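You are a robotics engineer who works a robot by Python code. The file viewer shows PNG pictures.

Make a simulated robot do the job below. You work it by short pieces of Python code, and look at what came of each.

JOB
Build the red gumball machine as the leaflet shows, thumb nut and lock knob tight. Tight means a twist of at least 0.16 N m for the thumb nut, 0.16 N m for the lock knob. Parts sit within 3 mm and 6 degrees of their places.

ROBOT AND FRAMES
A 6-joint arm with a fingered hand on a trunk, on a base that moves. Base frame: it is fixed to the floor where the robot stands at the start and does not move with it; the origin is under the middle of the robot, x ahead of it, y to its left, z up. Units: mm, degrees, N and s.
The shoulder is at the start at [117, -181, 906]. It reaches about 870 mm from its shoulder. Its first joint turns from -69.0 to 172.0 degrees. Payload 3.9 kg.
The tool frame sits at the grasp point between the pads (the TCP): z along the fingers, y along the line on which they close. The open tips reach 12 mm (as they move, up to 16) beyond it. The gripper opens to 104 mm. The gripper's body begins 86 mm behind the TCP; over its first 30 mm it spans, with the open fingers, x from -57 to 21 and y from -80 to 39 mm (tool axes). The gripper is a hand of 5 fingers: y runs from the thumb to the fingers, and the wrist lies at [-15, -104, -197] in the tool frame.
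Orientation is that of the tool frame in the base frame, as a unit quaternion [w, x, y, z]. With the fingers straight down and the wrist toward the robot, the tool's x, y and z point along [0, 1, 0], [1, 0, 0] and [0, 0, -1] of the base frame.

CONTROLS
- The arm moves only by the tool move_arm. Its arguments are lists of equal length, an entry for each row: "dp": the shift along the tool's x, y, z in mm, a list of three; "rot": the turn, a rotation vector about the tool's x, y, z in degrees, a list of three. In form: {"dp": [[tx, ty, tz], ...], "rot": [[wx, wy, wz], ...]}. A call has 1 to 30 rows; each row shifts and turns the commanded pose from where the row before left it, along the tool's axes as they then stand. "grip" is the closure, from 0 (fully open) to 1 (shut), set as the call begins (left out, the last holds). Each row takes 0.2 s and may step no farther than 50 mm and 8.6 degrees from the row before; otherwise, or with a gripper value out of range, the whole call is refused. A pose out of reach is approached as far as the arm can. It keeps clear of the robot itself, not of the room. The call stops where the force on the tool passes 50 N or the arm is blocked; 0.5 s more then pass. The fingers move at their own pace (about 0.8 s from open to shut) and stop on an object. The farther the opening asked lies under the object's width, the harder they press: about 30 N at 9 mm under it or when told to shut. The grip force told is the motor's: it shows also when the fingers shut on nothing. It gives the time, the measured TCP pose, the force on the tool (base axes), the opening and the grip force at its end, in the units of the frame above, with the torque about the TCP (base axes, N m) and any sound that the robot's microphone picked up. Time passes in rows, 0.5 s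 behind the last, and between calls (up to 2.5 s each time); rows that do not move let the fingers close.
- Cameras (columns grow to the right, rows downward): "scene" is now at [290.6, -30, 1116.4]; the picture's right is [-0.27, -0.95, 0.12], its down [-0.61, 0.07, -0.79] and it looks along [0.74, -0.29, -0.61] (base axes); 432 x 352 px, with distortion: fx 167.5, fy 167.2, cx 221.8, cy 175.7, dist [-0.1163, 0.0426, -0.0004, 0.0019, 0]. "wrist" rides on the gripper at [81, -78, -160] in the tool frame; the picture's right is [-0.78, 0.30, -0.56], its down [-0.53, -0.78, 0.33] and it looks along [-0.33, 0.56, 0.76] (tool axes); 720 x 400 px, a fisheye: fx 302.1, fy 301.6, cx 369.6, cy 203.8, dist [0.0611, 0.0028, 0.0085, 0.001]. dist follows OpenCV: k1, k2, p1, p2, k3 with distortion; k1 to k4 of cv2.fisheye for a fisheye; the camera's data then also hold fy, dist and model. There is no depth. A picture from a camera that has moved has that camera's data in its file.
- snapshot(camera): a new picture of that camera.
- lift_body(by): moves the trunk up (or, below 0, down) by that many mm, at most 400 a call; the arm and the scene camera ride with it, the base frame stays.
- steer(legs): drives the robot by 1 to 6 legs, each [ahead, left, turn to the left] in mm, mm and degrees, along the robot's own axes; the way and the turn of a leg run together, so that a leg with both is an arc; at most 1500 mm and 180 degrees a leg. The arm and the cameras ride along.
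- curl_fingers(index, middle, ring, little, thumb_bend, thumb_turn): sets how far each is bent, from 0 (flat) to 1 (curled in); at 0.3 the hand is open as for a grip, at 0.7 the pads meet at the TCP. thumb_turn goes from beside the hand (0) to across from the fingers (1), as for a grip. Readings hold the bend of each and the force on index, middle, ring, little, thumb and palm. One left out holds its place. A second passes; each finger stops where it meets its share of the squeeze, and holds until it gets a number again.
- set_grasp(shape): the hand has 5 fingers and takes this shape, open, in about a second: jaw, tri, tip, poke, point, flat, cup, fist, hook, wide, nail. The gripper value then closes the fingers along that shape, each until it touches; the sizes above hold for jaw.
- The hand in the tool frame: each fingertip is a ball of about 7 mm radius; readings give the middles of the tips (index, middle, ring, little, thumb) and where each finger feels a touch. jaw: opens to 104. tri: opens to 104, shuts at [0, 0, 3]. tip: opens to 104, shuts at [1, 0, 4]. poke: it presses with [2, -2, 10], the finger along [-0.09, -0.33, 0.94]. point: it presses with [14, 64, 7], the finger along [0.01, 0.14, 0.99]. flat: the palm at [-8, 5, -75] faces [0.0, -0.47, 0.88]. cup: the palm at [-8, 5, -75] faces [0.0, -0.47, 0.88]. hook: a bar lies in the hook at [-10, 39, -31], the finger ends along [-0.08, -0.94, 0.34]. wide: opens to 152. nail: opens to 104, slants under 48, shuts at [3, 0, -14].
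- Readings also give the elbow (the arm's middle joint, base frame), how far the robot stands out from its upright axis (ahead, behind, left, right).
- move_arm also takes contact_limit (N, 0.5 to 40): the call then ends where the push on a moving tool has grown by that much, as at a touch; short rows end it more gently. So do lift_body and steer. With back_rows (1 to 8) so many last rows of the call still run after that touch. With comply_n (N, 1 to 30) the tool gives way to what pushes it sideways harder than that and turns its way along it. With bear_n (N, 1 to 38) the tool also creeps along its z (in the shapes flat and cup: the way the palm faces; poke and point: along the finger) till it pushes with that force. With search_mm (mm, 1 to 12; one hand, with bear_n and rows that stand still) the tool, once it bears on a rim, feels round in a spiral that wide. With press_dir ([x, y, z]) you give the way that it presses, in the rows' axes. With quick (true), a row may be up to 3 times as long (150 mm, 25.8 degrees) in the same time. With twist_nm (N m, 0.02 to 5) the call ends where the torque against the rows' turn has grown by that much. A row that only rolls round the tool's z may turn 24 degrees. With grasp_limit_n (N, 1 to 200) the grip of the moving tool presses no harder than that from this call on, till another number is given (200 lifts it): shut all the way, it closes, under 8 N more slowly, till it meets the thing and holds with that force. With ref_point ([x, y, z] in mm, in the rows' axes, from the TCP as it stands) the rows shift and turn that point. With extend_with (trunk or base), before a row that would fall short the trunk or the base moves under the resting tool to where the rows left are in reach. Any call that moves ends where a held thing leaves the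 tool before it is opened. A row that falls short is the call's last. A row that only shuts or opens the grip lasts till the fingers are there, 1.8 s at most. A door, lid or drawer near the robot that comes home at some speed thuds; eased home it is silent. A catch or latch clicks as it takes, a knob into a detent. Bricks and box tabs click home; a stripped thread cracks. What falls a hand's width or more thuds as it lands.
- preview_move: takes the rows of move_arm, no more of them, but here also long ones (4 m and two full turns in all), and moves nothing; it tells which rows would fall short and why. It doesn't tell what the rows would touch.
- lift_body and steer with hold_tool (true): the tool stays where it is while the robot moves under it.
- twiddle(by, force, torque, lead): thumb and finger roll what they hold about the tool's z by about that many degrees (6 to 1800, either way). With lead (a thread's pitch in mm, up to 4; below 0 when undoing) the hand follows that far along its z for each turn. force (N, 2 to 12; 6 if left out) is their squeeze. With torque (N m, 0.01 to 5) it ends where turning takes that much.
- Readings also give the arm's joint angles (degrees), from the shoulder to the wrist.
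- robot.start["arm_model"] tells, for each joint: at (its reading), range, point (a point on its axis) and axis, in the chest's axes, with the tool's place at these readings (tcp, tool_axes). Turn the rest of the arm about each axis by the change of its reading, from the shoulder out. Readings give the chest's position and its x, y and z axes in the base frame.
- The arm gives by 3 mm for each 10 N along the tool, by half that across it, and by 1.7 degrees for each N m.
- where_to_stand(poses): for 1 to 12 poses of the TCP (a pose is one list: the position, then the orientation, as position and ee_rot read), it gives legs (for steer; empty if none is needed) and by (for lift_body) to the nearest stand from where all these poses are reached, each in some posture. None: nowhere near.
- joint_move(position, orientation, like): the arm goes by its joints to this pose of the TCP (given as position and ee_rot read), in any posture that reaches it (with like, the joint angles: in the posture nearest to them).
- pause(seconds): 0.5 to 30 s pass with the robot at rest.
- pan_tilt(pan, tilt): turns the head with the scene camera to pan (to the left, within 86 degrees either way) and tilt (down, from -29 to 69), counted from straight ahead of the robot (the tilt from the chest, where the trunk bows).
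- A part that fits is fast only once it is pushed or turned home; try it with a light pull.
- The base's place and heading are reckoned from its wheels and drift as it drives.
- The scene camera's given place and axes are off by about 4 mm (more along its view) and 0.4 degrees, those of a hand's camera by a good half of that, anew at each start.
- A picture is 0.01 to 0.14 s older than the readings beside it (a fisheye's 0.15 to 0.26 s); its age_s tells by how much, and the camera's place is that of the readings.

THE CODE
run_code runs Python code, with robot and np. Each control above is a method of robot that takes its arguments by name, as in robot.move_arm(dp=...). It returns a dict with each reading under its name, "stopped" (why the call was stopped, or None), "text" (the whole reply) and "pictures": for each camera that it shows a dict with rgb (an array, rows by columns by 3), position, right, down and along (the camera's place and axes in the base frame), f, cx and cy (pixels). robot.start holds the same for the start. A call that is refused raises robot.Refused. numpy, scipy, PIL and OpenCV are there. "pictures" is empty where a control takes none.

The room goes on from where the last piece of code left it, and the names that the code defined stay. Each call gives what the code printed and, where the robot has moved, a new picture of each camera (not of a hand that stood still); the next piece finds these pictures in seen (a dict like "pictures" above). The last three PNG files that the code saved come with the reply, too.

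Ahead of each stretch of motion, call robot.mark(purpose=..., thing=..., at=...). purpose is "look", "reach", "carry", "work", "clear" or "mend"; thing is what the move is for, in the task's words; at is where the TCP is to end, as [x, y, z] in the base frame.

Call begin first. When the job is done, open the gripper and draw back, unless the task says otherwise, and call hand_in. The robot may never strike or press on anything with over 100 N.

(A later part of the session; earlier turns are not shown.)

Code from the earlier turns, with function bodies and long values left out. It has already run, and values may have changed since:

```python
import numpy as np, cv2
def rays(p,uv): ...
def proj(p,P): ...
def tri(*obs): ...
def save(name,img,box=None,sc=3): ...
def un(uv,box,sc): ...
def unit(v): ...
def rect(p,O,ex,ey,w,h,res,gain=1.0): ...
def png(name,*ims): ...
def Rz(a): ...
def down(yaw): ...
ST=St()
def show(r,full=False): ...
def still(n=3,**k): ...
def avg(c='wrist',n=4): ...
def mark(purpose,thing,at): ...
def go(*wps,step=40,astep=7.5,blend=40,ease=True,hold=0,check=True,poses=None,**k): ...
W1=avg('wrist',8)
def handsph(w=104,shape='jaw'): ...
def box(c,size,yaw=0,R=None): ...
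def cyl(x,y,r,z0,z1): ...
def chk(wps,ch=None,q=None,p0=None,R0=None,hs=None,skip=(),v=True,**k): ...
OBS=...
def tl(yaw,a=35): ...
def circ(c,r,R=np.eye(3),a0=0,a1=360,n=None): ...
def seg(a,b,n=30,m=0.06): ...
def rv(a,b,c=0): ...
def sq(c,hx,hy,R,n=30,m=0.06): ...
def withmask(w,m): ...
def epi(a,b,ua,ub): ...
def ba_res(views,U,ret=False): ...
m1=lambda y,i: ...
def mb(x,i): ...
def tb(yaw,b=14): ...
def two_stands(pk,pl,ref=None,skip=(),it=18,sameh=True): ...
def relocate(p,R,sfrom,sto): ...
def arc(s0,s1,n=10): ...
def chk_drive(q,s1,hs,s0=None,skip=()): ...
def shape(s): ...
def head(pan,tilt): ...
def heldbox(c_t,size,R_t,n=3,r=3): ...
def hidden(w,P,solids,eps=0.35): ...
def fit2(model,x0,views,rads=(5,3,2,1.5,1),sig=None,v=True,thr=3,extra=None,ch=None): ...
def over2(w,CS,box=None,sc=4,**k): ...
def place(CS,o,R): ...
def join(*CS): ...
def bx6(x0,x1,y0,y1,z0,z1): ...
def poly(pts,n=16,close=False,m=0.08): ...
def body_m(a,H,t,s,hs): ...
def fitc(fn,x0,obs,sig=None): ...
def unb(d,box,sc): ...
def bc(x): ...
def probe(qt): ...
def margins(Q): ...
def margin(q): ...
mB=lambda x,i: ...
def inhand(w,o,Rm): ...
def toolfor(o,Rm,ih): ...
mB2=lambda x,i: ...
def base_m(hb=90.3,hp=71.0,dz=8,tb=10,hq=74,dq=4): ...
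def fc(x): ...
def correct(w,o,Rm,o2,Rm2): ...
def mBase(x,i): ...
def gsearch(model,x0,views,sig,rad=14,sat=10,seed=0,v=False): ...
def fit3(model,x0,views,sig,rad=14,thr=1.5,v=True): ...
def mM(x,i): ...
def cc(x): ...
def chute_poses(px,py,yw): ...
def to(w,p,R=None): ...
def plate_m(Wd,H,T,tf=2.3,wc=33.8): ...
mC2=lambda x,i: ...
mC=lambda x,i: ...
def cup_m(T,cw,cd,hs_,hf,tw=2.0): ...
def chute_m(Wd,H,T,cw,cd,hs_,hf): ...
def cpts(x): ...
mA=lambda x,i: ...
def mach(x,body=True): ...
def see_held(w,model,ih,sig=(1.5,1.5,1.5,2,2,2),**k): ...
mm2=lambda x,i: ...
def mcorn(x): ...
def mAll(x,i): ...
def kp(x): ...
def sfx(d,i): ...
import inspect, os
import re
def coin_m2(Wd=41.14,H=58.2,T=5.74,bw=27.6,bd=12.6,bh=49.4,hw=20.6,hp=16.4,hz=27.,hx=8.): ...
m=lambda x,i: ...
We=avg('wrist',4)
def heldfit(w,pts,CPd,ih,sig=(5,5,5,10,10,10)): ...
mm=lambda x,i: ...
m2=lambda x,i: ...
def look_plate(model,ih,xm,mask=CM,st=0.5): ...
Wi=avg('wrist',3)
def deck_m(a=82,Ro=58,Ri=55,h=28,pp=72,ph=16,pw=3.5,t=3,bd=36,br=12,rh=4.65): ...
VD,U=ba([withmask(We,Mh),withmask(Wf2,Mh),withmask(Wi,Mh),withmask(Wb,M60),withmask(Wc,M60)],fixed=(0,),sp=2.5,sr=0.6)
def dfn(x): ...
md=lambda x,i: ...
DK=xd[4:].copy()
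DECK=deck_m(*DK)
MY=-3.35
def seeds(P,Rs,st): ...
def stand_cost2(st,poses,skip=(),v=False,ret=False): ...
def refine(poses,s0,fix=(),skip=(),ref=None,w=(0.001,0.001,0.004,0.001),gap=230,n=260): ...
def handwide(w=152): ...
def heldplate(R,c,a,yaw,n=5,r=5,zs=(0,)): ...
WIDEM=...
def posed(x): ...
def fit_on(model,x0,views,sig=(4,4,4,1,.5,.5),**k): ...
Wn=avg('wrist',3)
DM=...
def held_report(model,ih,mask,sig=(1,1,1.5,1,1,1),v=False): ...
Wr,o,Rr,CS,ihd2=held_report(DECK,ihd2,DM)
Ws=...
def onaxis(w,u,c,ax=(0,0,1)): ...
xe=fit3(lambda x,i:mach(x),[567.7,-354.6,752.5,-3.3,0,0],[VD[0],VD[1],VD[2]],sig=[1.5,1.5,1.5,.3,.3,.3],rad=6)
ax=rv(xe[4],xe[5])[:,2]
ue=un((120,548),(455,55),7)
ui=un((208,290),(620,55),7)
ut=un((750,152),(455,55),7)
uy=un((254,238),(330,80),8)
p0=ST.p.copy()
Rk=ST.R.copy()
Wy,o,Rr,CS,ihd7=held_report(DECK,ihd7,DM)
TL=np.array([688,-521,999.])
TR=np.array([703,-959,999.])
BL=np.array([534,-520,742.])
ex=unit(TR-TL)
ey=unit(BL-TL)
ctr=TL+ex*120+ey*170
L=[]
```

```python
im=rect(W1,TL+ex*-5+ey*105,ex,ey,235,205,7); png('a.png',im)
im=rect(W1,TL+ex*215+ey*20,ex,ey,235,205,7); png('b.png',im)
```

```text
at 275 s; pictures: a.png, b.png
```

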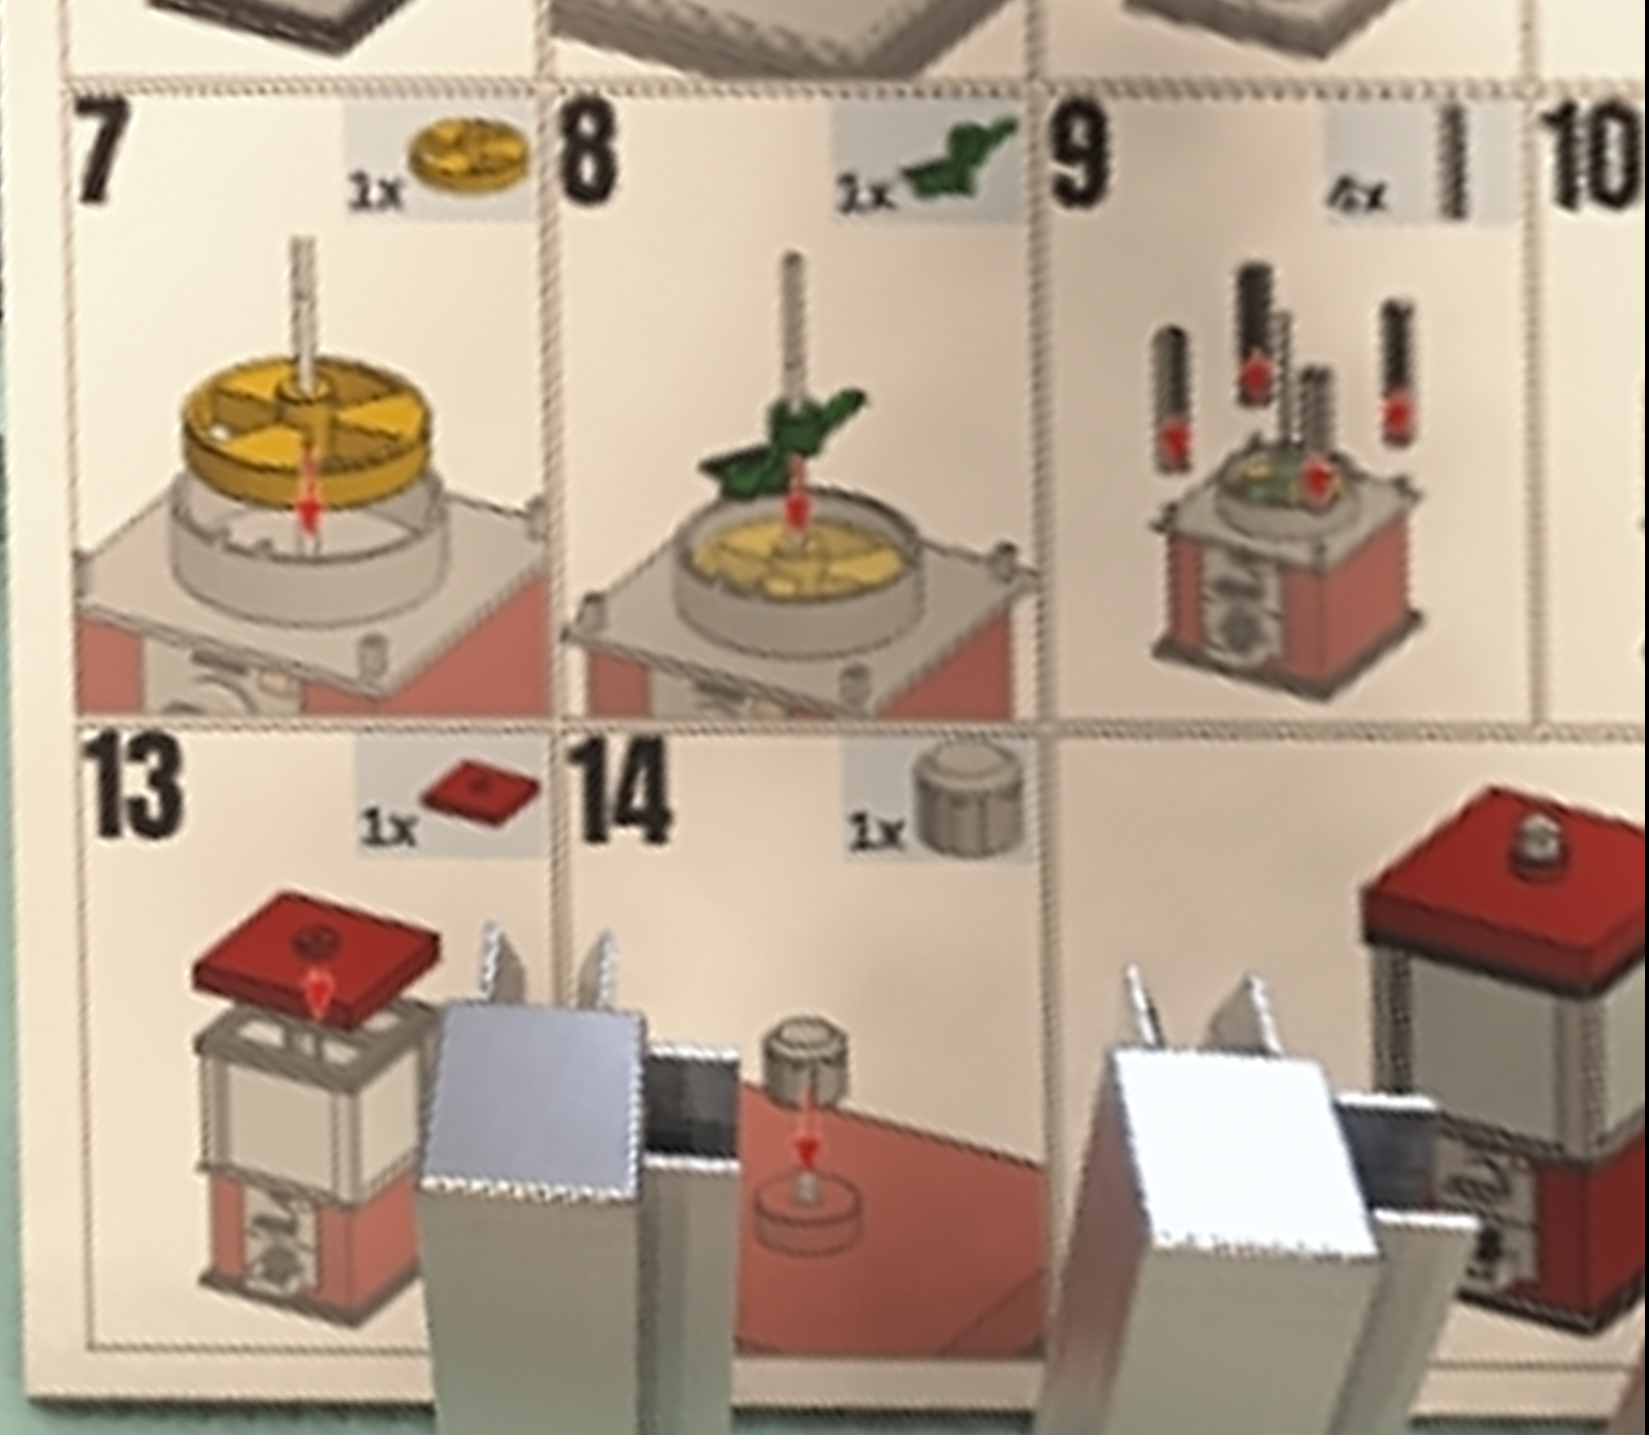

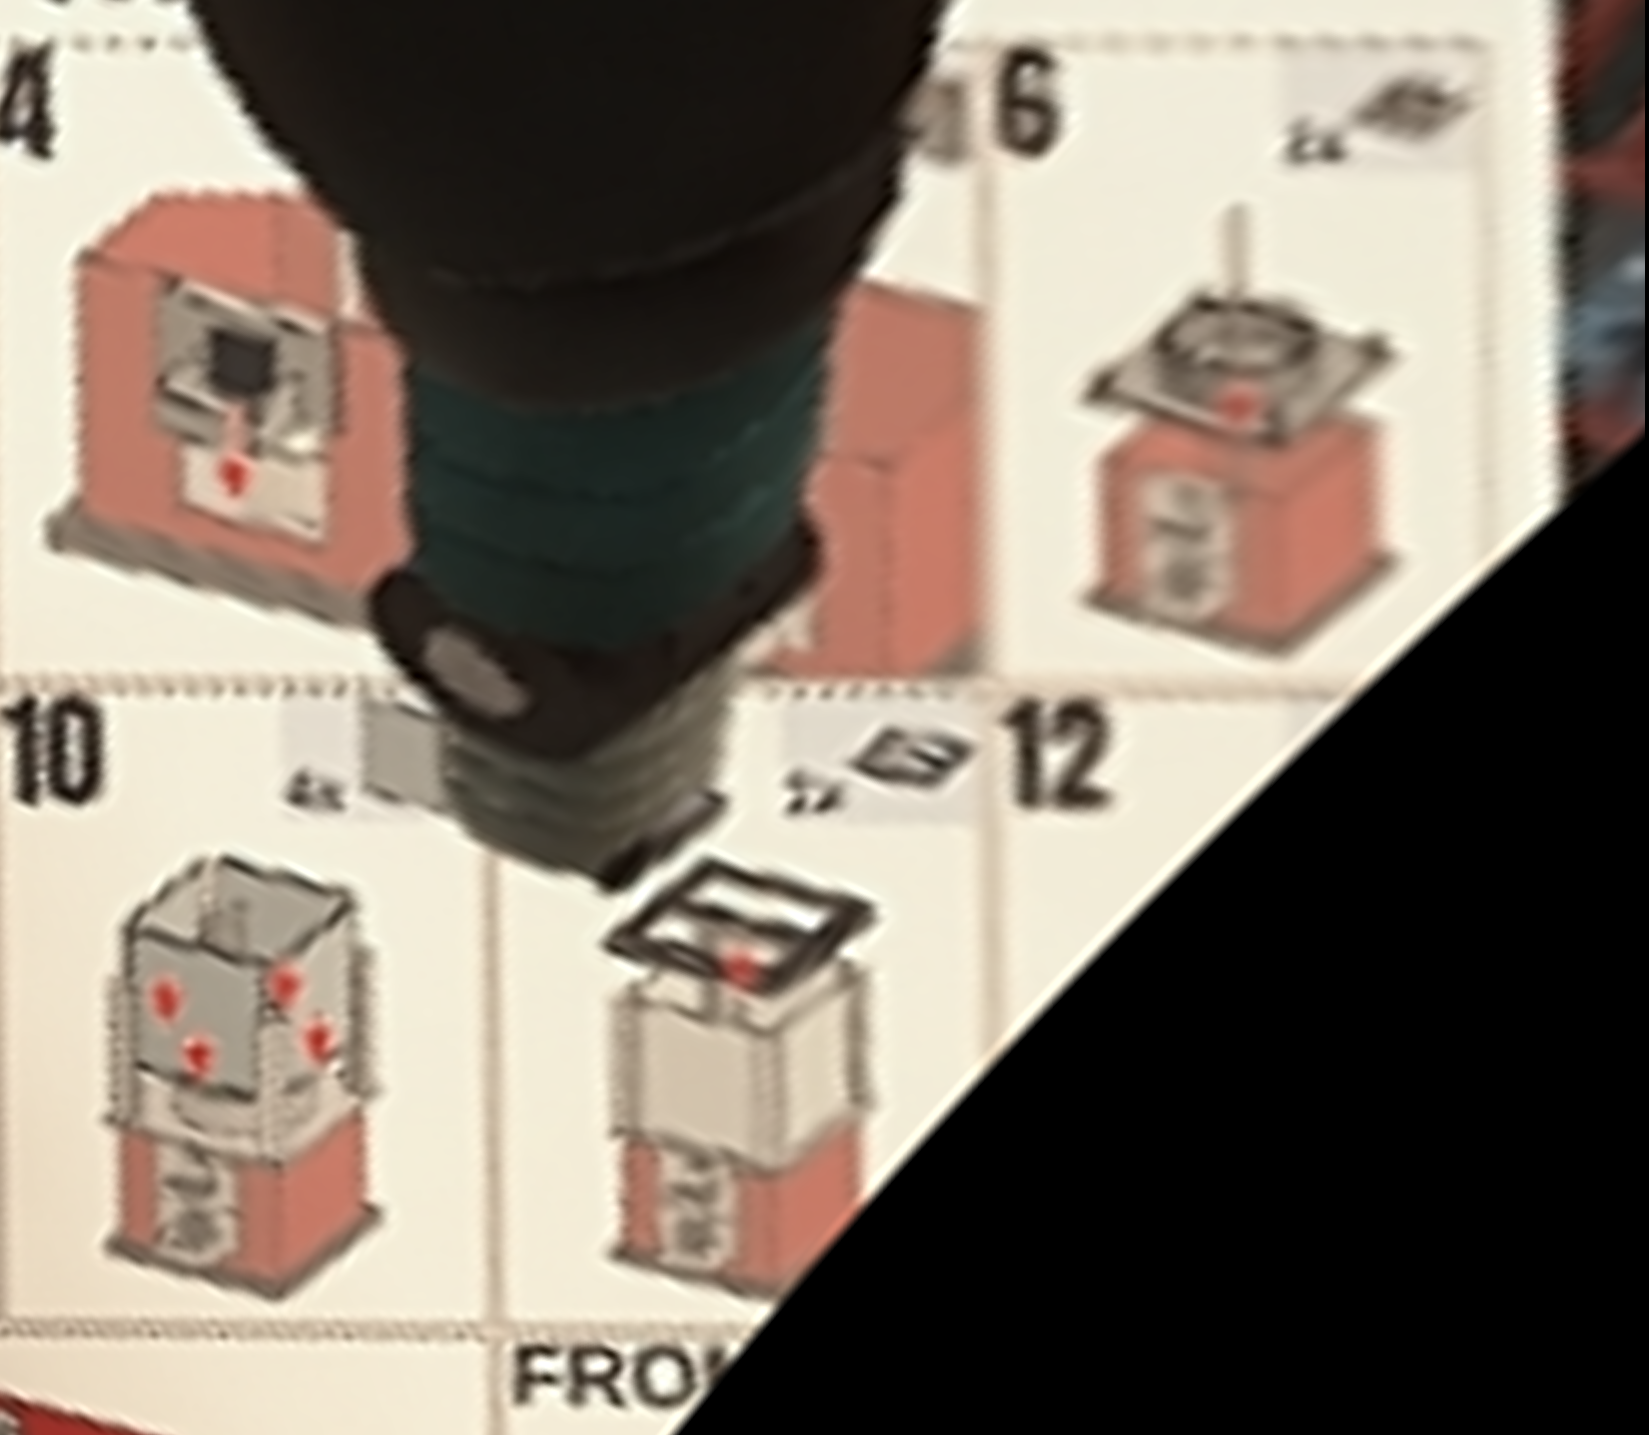

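```python
png('a.png',cv2.resize(We['rgb'][145:260,90:210],None,fx=8,fy=8,interpolation=cv2.INTER_CUBIC),cv2.resize(Wi['rgb'][80:215,95:230],None,fx=7,fy=7,interpolation=cv2.INTER_CUBIC))
png('b.png',cv2.resize(Wn['rgb'][295:400,40:200],None,fx=6,fy=6,interpolation=cv2.INTER_CUBIC),cv2.resize(Wn['rgb'][185:270,530:640],None,fx=8,fy=8,interpolation=cv2.INTER_CUBIC))
png('c.png',cv2.resize(Ws['rgb'][315:395,125:200],None,fx=10,fy=10,interpolation=cv2.INTER_CUBIC),cv2.resize(Wr['rgb'][105:155,390:465],None,fx=12,fy=12,interpolation=cv2.INTER_CUBIC))
```

```text
at 275 s; pictures: a.png, b.png, c.png
```

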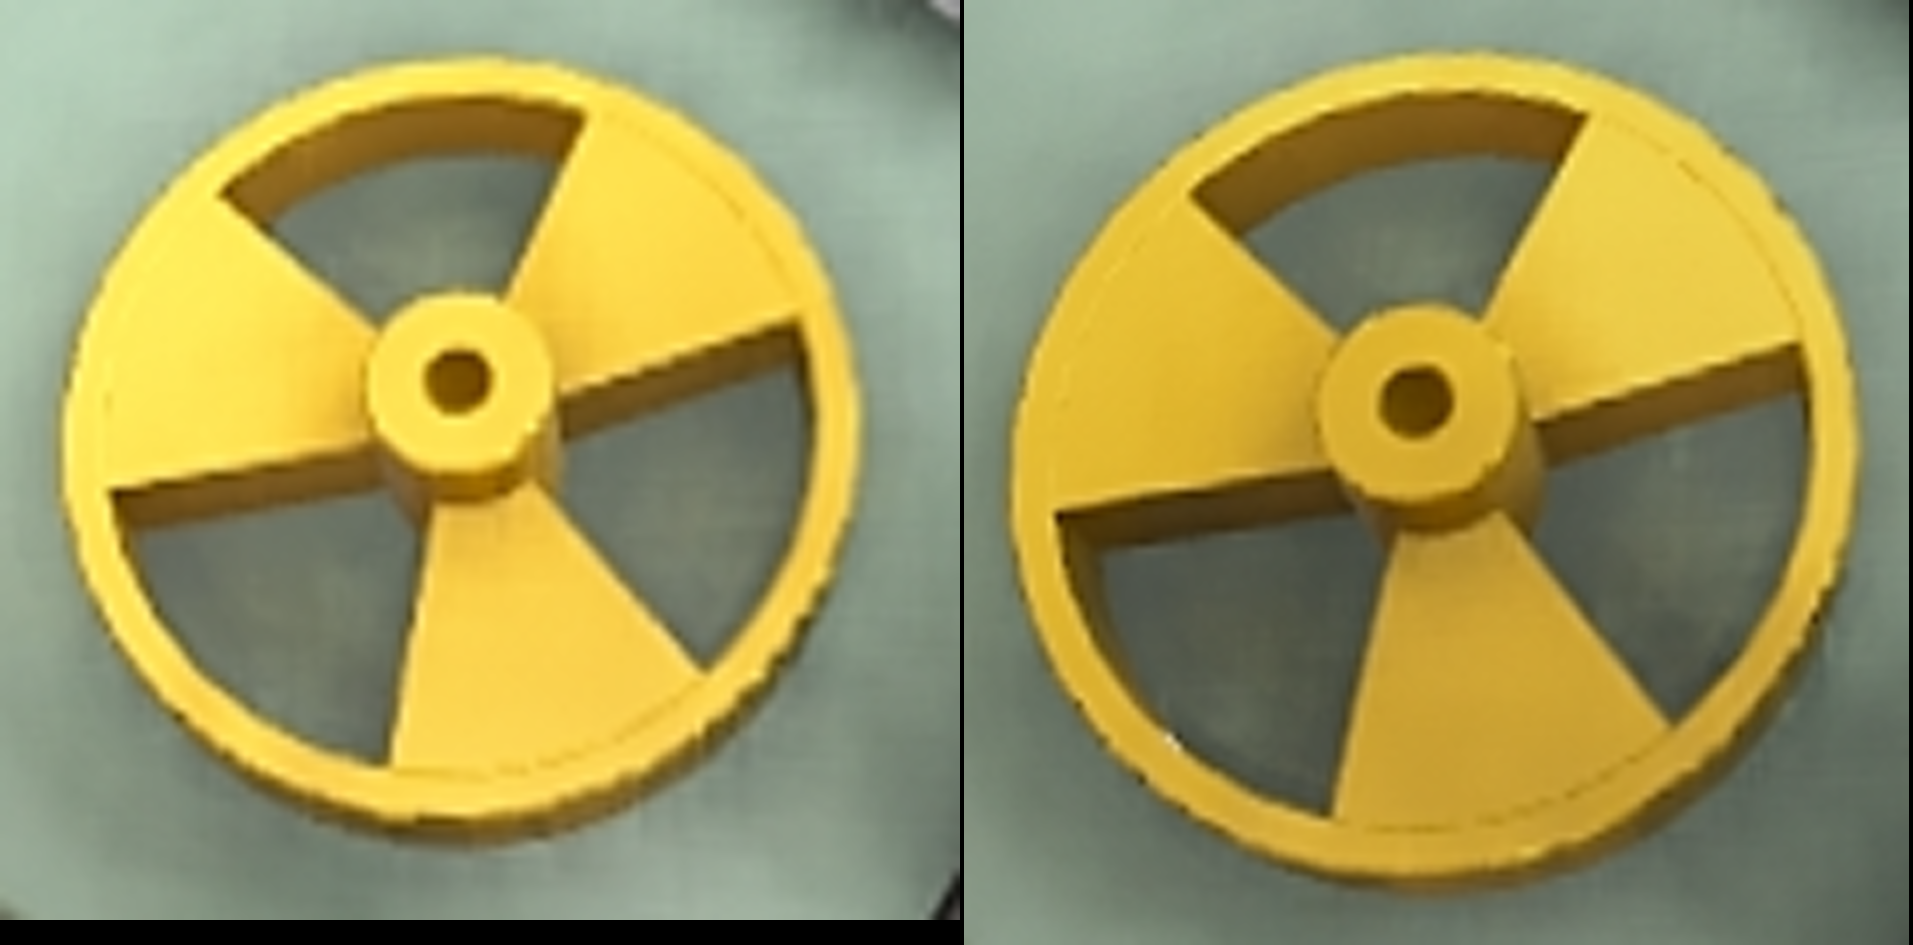

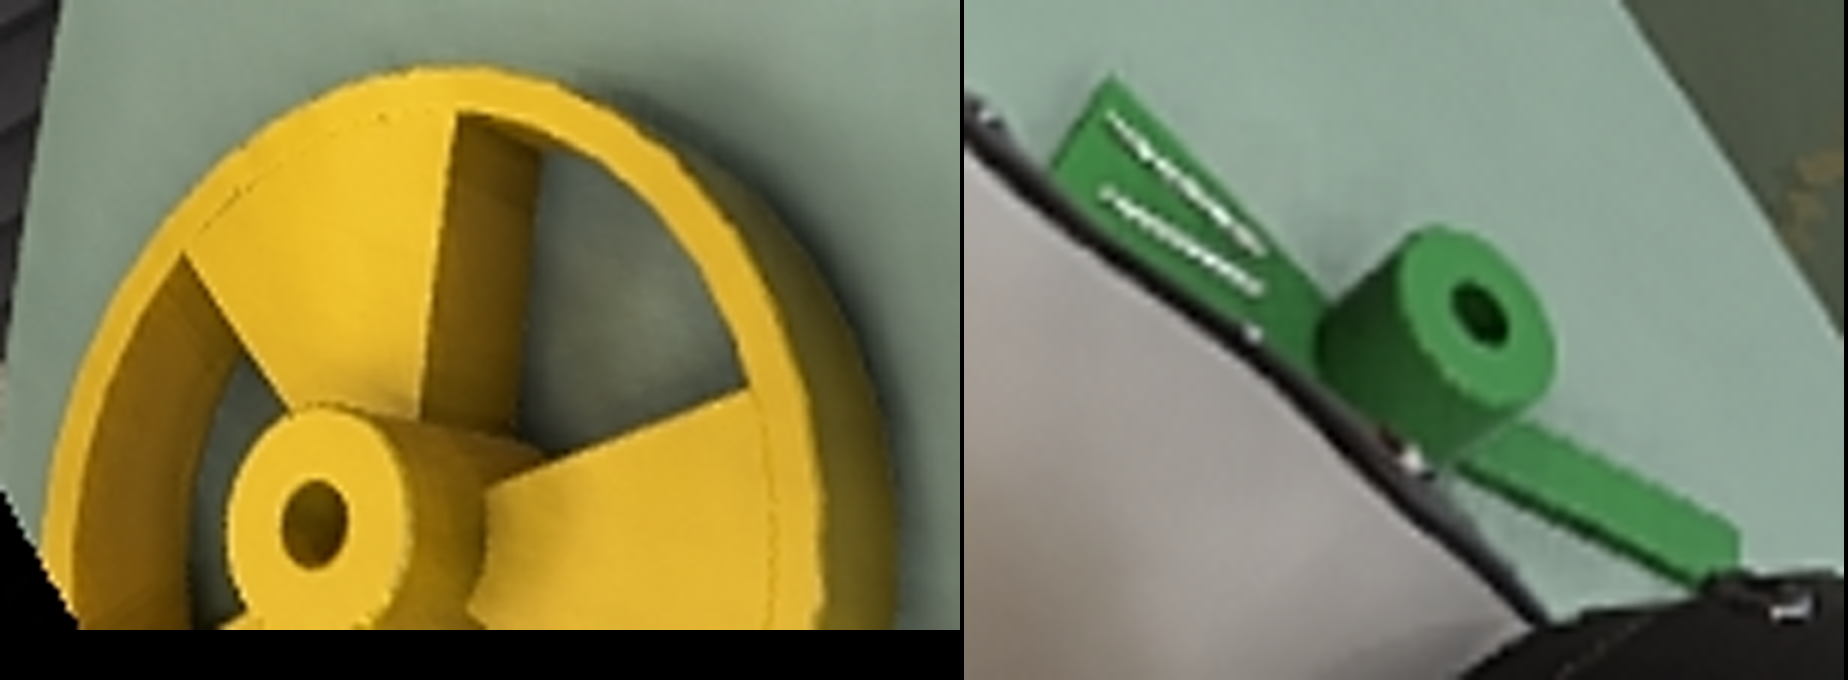

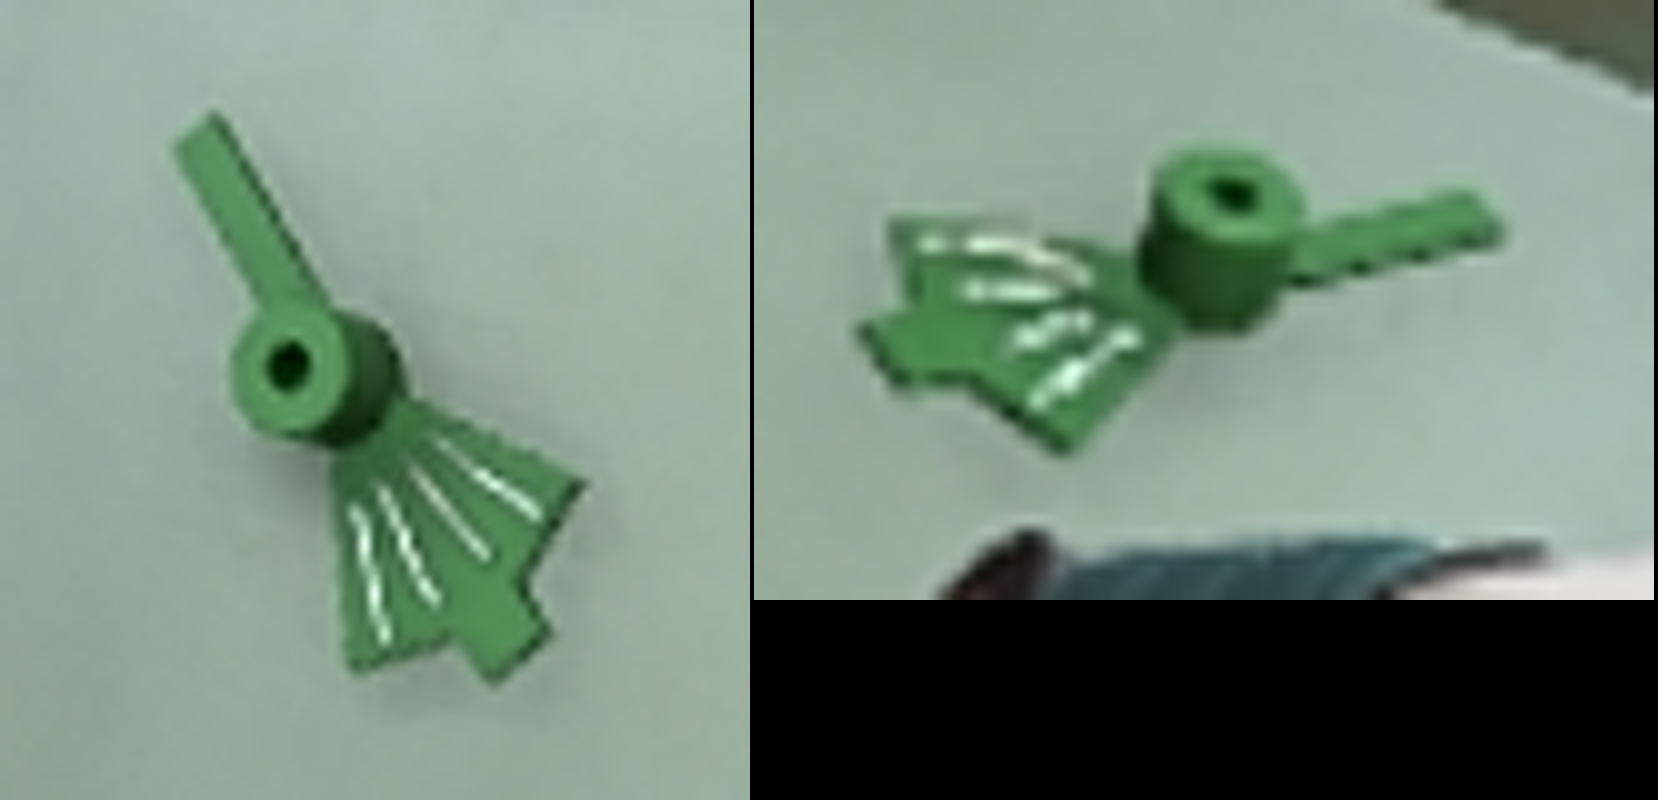

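```python
def wheel_m(Ro=54,Ri=48.5,h=20,hr=12,hh=12,sa=29,rh=4.65):
    """origin: middle of the disc's top face; a solid sector toward +x"""
    C=[circ([0,0,0],Ro,n=70),circ([0,0,-h],Ro,n=70),circ([0,0,hh],hr,n=30),circ([0,0,hh],rh,n=16)]
    S=[('t',np.zeros(3),np.eye(3),Ri,Ro,-h,0),('t',np.zeros(3),np.eye(3),rh,hr,-h,hh)]
    for k in range(3):
        for z in(0,-h): C.append(circ([0,0,z],Ri,a0=120*k+sa+3,a1=120*k+120-sa-3,n=14))
        for s in(-1,1):
            d=Rz(120*k+s*sa)[:,0]
            C+=[seg(d*hr,d*Ri,12,.1),seg(d*hr-[0,0,h],d*Ri-[0,0,h],12,.1)]
            S.append(box(d*(hr+Ri)/2-s*Rz(120*k+s*sa)[:,1]*5+[0,0,-h/2],[Ri-hr,10,h],120*k+s*sa))
        d=Rz(120*k)[:,0]; S.append(box(d*36+[0,0,-h/2],[28,24,h],120*k))
    return C,S
pe=unb({'h':(458,380),'a':(585,110),'b':(802,317),'c':(707,675),'d':(390,765),'e':(108,490),'f':(218,195)},(90,145),8)
pi_=unb({'h':(1416-964,401),'a':(1588-964,112),'b':(1802-964,340),'c':(1675-964,728),'d':(1333-964,818),'e':(1054-964,512),'f':(1188-964,192)},(95,80),7)
def wfn(x):
    Ri,hh,sa=x[4:7]; L={'h':np.array([0,0,hh])}
    for k,a in zip('abcdef',(sa,-sa,-120+sa,-120-sa,120+sa,120-sa)): L[k]=Rz(a)[:,0]*Ri
    return {k:x[:3]+Rz(x[3])@v for k,v in L.items()}
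xw=fitc(wfn,[518,-166,760,0,48,12,30],[(VD[0],pe),(VD[2],pi_)])
mw=lambda x,i:place(wheel_m(*x[4:]),x[:3],Rz(x[3]))
xw=fit3(mw,np.r_[xw[:4],54,xw[4],20,12,xw[5],xw[6],4.65],VD[:3],sig=[1,1,1,.5,1,.5,2,1,1,.5,.2],rad=6)
Wn2=withmask(Wn,WIDEM)
xw2=fit3(lambda x,i:place(wheel_m(*np.r_[xw[4:6],x[4],xw[7],x[5],xw[9:]]),x[:3],Rz(x[3])),np.r_[xw[:4],xw[6],xw[8]],[Wn2],sig=[3,3,3,1,1,1])
png('a.png',over2(VD[2],mw(xw,0),(95,80,230,215),7),over2(Wn2,place(wheel_m(*np.r_[xw[4:6],xw2[4],xw[7],xw2[5],xw[9:]]),xw2[:3],Rz(xw2[3])),(40,295,200,400),5))
```

```text
corners x [ 518.47 -167.21  749.83  -13.24   50.94   14.38   26.79] res 0.4
x [ 518.33 -167.01  749.54  -13.31   56.71   50.95   20.16   12.82   14.29   27.19    4.66] 
 sd [0.17 0.23 0.74 0.12 0.14 0.13 0.32 0.12 0.32 0.12 0.1 ] n [229, 204, 216] mad [0.11, 0.18, 0.11]
x [ 512.51 -170.16  752.22  -13.74   20.16   14.39] 
 sd [0.32 0.17 0.39 0.3  0.34 0.22] n [123] mad [0.12]
box (95, 80, 230, 215) sc 7
box (40, 295, 200, 400) sc 5
at 275 s; pictures: a.png
```

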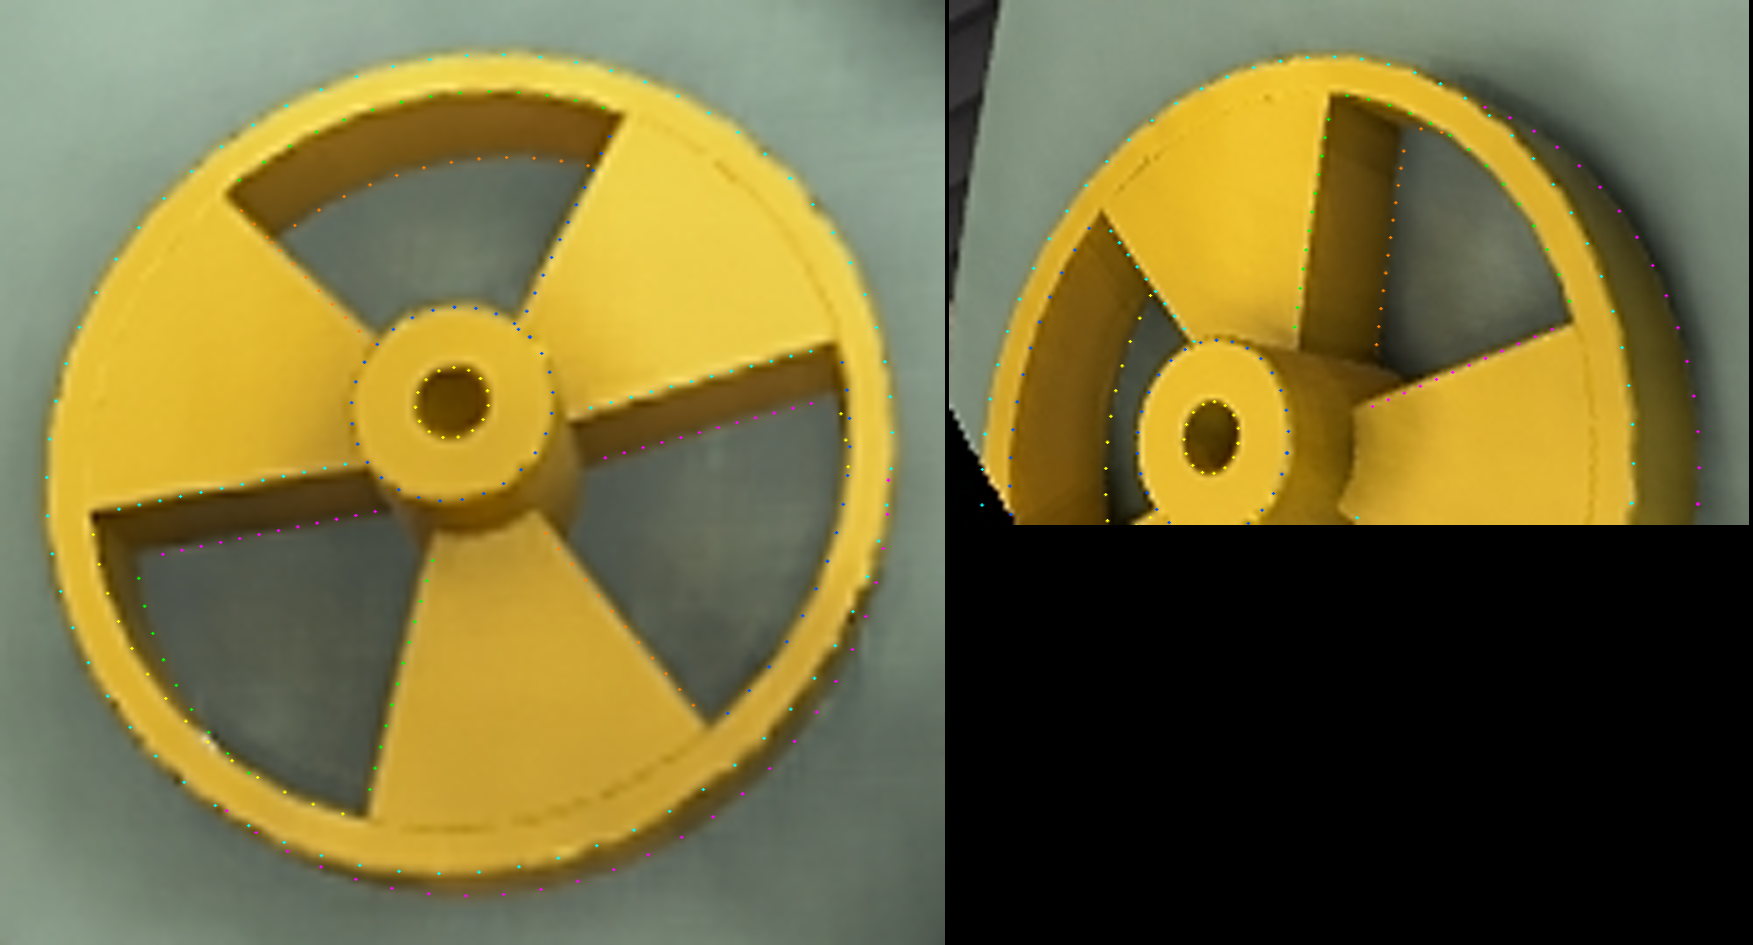

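```python
k=0.972; WH=np.array([56.71*k,50.95*k,20.16*k,12.82*k,14.33*k,27.2,4.55]); WHEEL=wheel_m(*WH)
c0=VD[0]['position']; wpos=c0+(xw[:3]-c0)*k; wyaw=xw[3]; print(wpos)
MC=np.array([565.5,-355.]); OBS['rod']=cyl(MC[0],MC[1],4,740,1082)
OBS.pop('deck',None); OBS['deckp']=box([MC[0],MC[1],876],[180,180,8],MY); OBS['ring']=cyl(MC[0],MC[1],62,876,911)
for sx in(-1,1):
    for sy in(-1,1):
        q=MC+Rz(MY)[:2,:2]@np.array([sx,sy])*77.7; OBS['pin%d%d'%(sx,sy)]=cyl(q[0],q[1],6,876,898)
for ps_,d in[(-60,-50),(-75,-50),(-100,70),(-120,70)]:
    Rp=tl(ps_,28); Rq=tl(ps_+d,28); G=wpos+[0,0,11]; print('==',ps_,d)
    c=chk([(G,Rp)],p0=G+[0,0,120],R0=Rp,hs=handsph(50,'tip'),skip=('wheel',))
    c=chk([(G+[0,0,120],Rp),(np.array([570,-190,1100.]),tl(ps_+d*.7,28)),(np.r_[MC+[0,90],1128],Rq),(np.r_[MC,1128],Rq)],q=c['q'],p0=G,R0=Rp,hs=handsph(25,'tip'),skip=('wheel',))
    c=chk([(np.r_[MC,911],Rq)],q=c['q'],p0=np.r_[MC,1128],R0=Rq,hs=handsph(25,'tip'),skip=('wheel','ring'))
```

```text
[ 515.57 -169.64  759.47]
== -60 -50
err 0.0 sv 71 margin 27 dq 5 q [  9.  16. 103.  -2. -65.  67.] {'table': (22, 37), 'deckp': (23, 8), 'pin-11': (32, 8), 'body': (37, 8)}
err 0.0 sv 72 margin 3 dq 8 q [  71.   21.   68.  -27. -104.   81.] {'deckp': (21, 8), 'table': (22, 37), 'pin-11': (32, 8), 'body': (37, 8)}
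err 0.0 sv 88 margin 11 dq 5 q [ 45.  21.  71. -22. -88.  97.] {'rod': (6, 23), 'deckp': (22, 37), 'body': (32, 37), 'pin-11': (45, 33)}
== -75 -50
err 0.0 sv 82 margin 24 dq 5 q [ 11.   9. 100. -18. -70.  79.] {'table': (22, 37), 'deckp': (39, 12), 'pin-11': (48, 12), 'body': (53, 12)}
err 0.0 sv 78 margin 1 dq 8 q [  76.   17.   56.  -38. -106.   93.] {'table': (22, 37), 'deckp': (39, 12), 'rod': (39, 21), 'pin-11': (48, 12)}
err 0.0 sv 78 margin 9 dq 5 q [ 51.  17.  59. -31. -92. 110.] {'rod': (6, 23), 'deckp': (22, 37), 'body': (32, 37), 'pin-11': (46, 33)}
== -100 70
err 0.0 sv 100 margin 12 dq 4 q [ 18.   0.  91. -39. -80. 100.] {'table': (22, 37), 'deckp': (42, 19), 'pin-11': (49, 19), 'body': (55, 19)}
err 0.0 sv 51 margin 6 dq 11 q [ 74.  42.  63.  44. -96.  17.] {'table': (22, 37), 'rod': (40, 37), 'deckp': (49, 19), 'pin-11': (55, 19)}
err 0.0 sv 51 margin 19 dq 7 q [ 44.  45.  67.  56. -71.  15.] {'rod': (6, 23), 'deckp': (22, 37), 'body': (32, 37), 'pin-1-1': (45, 33)}
== -120 70
err 0.0 sv 106 margin 11 dq 4 q [ 25.  -3.  80. -48. -90. 118.] {'table': (22, 37), 'deckp': (49, 19), 'pin-11': (55, 19), 'body': (61, 19)}
err 0.0 sv 64 margin 3 dq 13 q [ 66.  41.  77.  32. -95.  39.] {'table': (22, 37), 'rod': (40, 37), 'deckp': (55, 19), 'pin-11': (60, 19)}
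err 0.0 sv 64 margin 20 dq 7 q [ 35.  43.  80.  37. -68.  44.] {'rod': (6, 23), 'deckp': (22, 37), 'body': (32, 37), 'pin-1-1': (45, 31)}
at 275 s; pictures: none, as the robot has not moved
```

```python
psw=-112; Rp=tl(psw,28); prew=wpos+[0,0,125]
p0=ST.p.copy(); Rk=ST.R.copy()
wps=[(p0+[-4,3,44],Rk),(p0+[-50,45,52],Rk),(np.array([512,-165,935.]),Rp),(prew+[0,15,0],Rp)]
c=chk(wps,hs=handwide(),skip=('wheel','ring','deckp','body'))
c2=chk(wps[1:],p0=wps[0][0],R0=Rk,hs=handwide(),skip=('wheel',))
if c['cl']>5 and c2['cl']>8:
    mark('clear','deck',wps[1][0])
    still(1,grip=0)
    W_rel=avg('wrist',3)
    go(*wps[:2],step=25,blend=12)
    mark('reach','wheel',wps[-1][0])
    go(*wps[2:],step=35)
    Wz=avg('wrist',4); save('a.png',Wz,sc=2)
```

```text
err 0.0 sv 94 margin 9 dq 9 q [  29.   -5.   96.  -49. -100.   97.] {'pin-1-1': (7, 29), 'rod': (28, 15), 'pin-11': (30, 21), 'pin11': (43, 37)}
err 0.0 sv 96 margin 9 dq 9 q [  29.   -5.   96.  -49. -100.   97.] {'deckp': (27, 21), 'pin-11': (30, 21), 'rod': (33, 16), 'ring': (41, 29)}
t 276.4 stop None | p [ 561.4 -354.   902.7] err [ 2.1  0.1 -0.1] rerr [-0.06 -0.36 -0.11] | F [-0.5, 0.7, -0.5] M [0.02, 0.0, -0.02] | w 152.1 gf 0.0 [0.1, 0.0, 0.0, 0.0, 0.1, 0.1] | q [43.4, 18.2, 0.0, 68.7, -30.0, -87.4, 110.3]
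   > mean force: [-0.06, 0.47, 0.25]
   > joints allow a turn about the tool's z of: [70.0, -260.0]
t 278.1 stop None | p [ 512.4 -308.9  953.3] err [ 3.1  0.2 -1.5] rerr [-0.17 -0.33 -0.14] | F [1.1, -0.5, -0.2] M [0.03, 0.01, 0.0] | w 152.1 gf 0.1 [0.1, 0.1, 0.0, 0.1, 0.1, 0.0] | q [37.7, 17.8, 0.0, 90.3, -30.7, -102.2, 103.7]
   > joints allow a turn about the tool's z of: [20.0, -140.0]
t 280.5 stop None | p [ 519.7 -153.7  882.4] err [ 4.13  0.94 -2.07] rerr [-0.01 -0.55 -0.31] | F [0.1, -0.2, -0.7] M [0.03, 0.02, 0.02] | w 152.1 gf 0.0 [0.1, 0.1, 0.1, 0.1, 0.1, 0.0] | q [29.4, -5.5, 0.0, 95.0, -48.7, -98.8, 98.7]
   > joints allow a turn about the tool's z of: [20.0, -220.0]
at 281 s; pictures: scene, wrist, a.png
```

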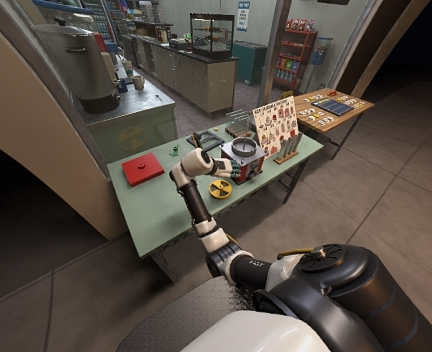

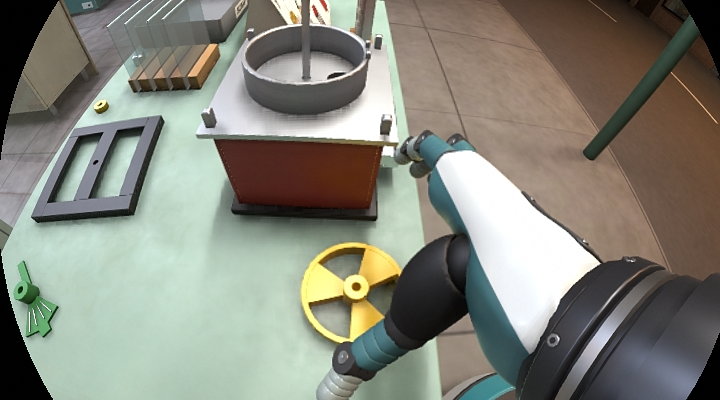

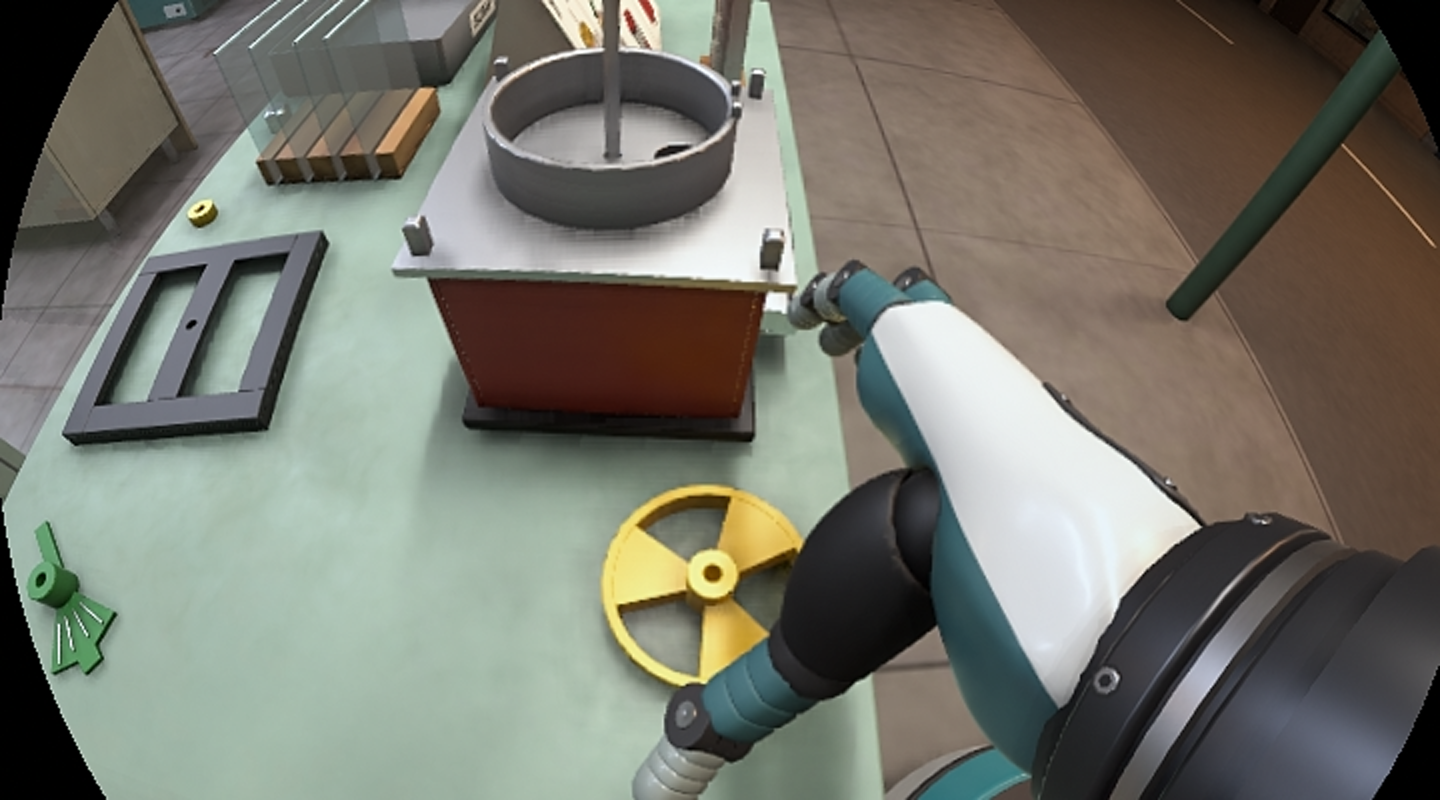

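```python
Wz['mask']=WIDEM
def deck_e(t=4):
    C,S=deck_m(*DK); C=C+sq([0,0,-t],DK[0],DK[0],np.eye(3)); S=[bx6(-DK[0],DK[0],-DK[0],DK[0],-t,0)]+S[1:]; return C,S
def md2(x,i):
    Rm=rv(x[4],x[5])@Rz(x[3]); return join(mach(x[:6]),place(deck_e(x[12]),x[:3]+Rm@x[6:9],Rm@rv(x[10],x[11])@Rz(180+x[9])))
x0=np.r_[MC,752,MY,0,0,0,0,126,0,0,0,4.5]
xz=fit3(md2,x0,[Wz],sig=[4,4,4,.7,.6,.6,.5,.5,3,1,.7,.7,.7])
png('a.png',over2(Wz,md2(xz,0),(180,10,410,230),6))
```

```text
x [ 566.12 -358.92  752.3    -3.93   -0.35    0.12    0.1     0.46  126.51    0.19    0.36    0.07    5.62] 
 sd [0.46 0.64 0.86 0.31 0.49 0.24 0.35 0.91 0.89 0.32 0.5  0.26 0.24] n [288] mad [0.19]
box (180, 10, 410, 230) sc 6
at 281 s; pictures: a.png
```

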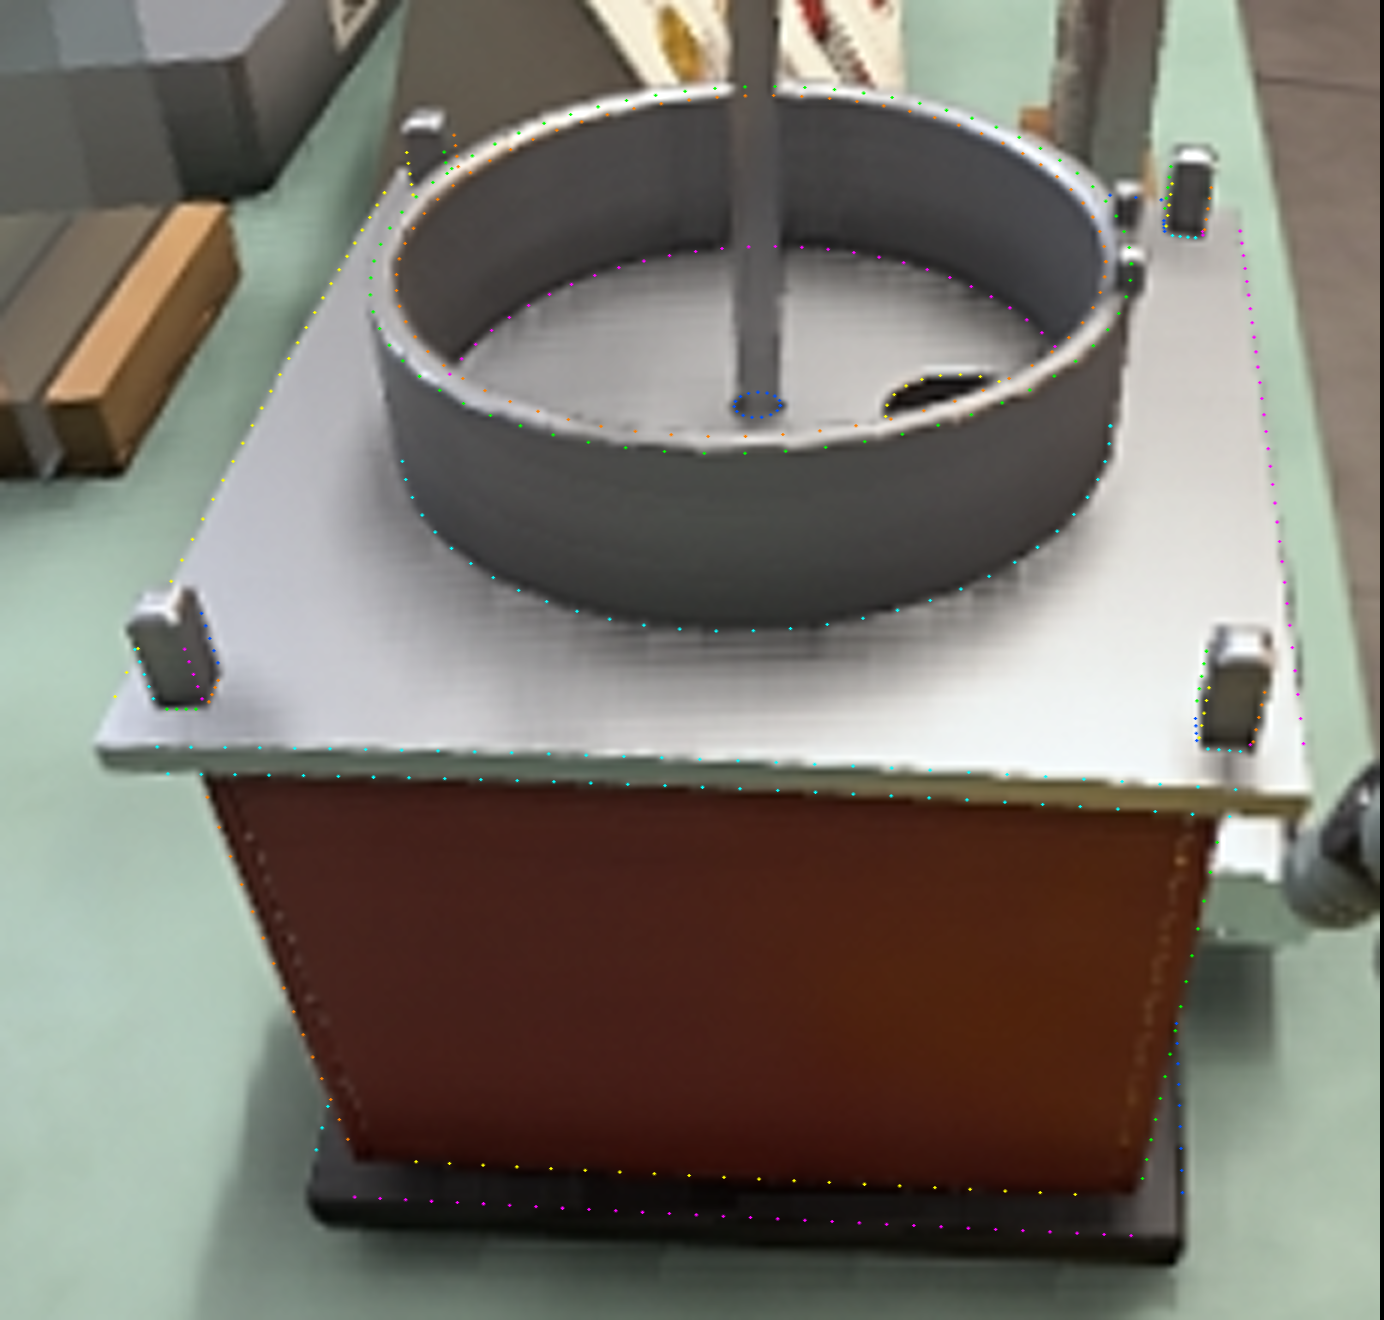

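```python
xq,CSq=fit_on(WHEEL,np.r_[wpos,wyaw],[Wz],sig=(4,4,3,1,.4,.4))
shape('tip')
G=xq[:3]+down(psw)@np.array([-1.6,1,0])+[0,0,11.3]
mark('reach','wheel',G)
go((to(Wz,G+[0,0,22]),Rp),grip=0.55,step=28)
W1a=avg('wrist',3); print(ST.r['fingertips'])
save('a.png',W1a,(200,110,520,400),4)
```

```text
x [ 516.4  -170.51  759.73  -13.45   -0.12    0.01] 
 sd [0.1  0.23 0.7  0.21 0.31 0.32] n [167] mad [0.12]
t 283.6 stop None | p [ 515.  -169.9  793. ] err [ 5.3   0.78 -3.2 ] rerr [-0.01 -0.55 -0.31] | F [-0.2, -0.1, -0.1] M [-0.02, -0.02, -0.01] | w 45.4 gf 0.0 [0.1, 0.0, 0.0, 0.0, 0.1, 0.1] | q [22.4, -2.4, 0.0, 87.5, -44.9, -88.5, 109.0]
   > joints allow a turn about the tool's z of: [50.0, -240.0]
[[-0.1, 30.4, 4.5], [-9.6, -3.4, -46.4], [-24.8, -6.8, -54.7], [-36.7, -8.2, -62.4], [0.8, -31.5, 2.8]]
at 284 s; pictures: scene, wrist, a.png
```

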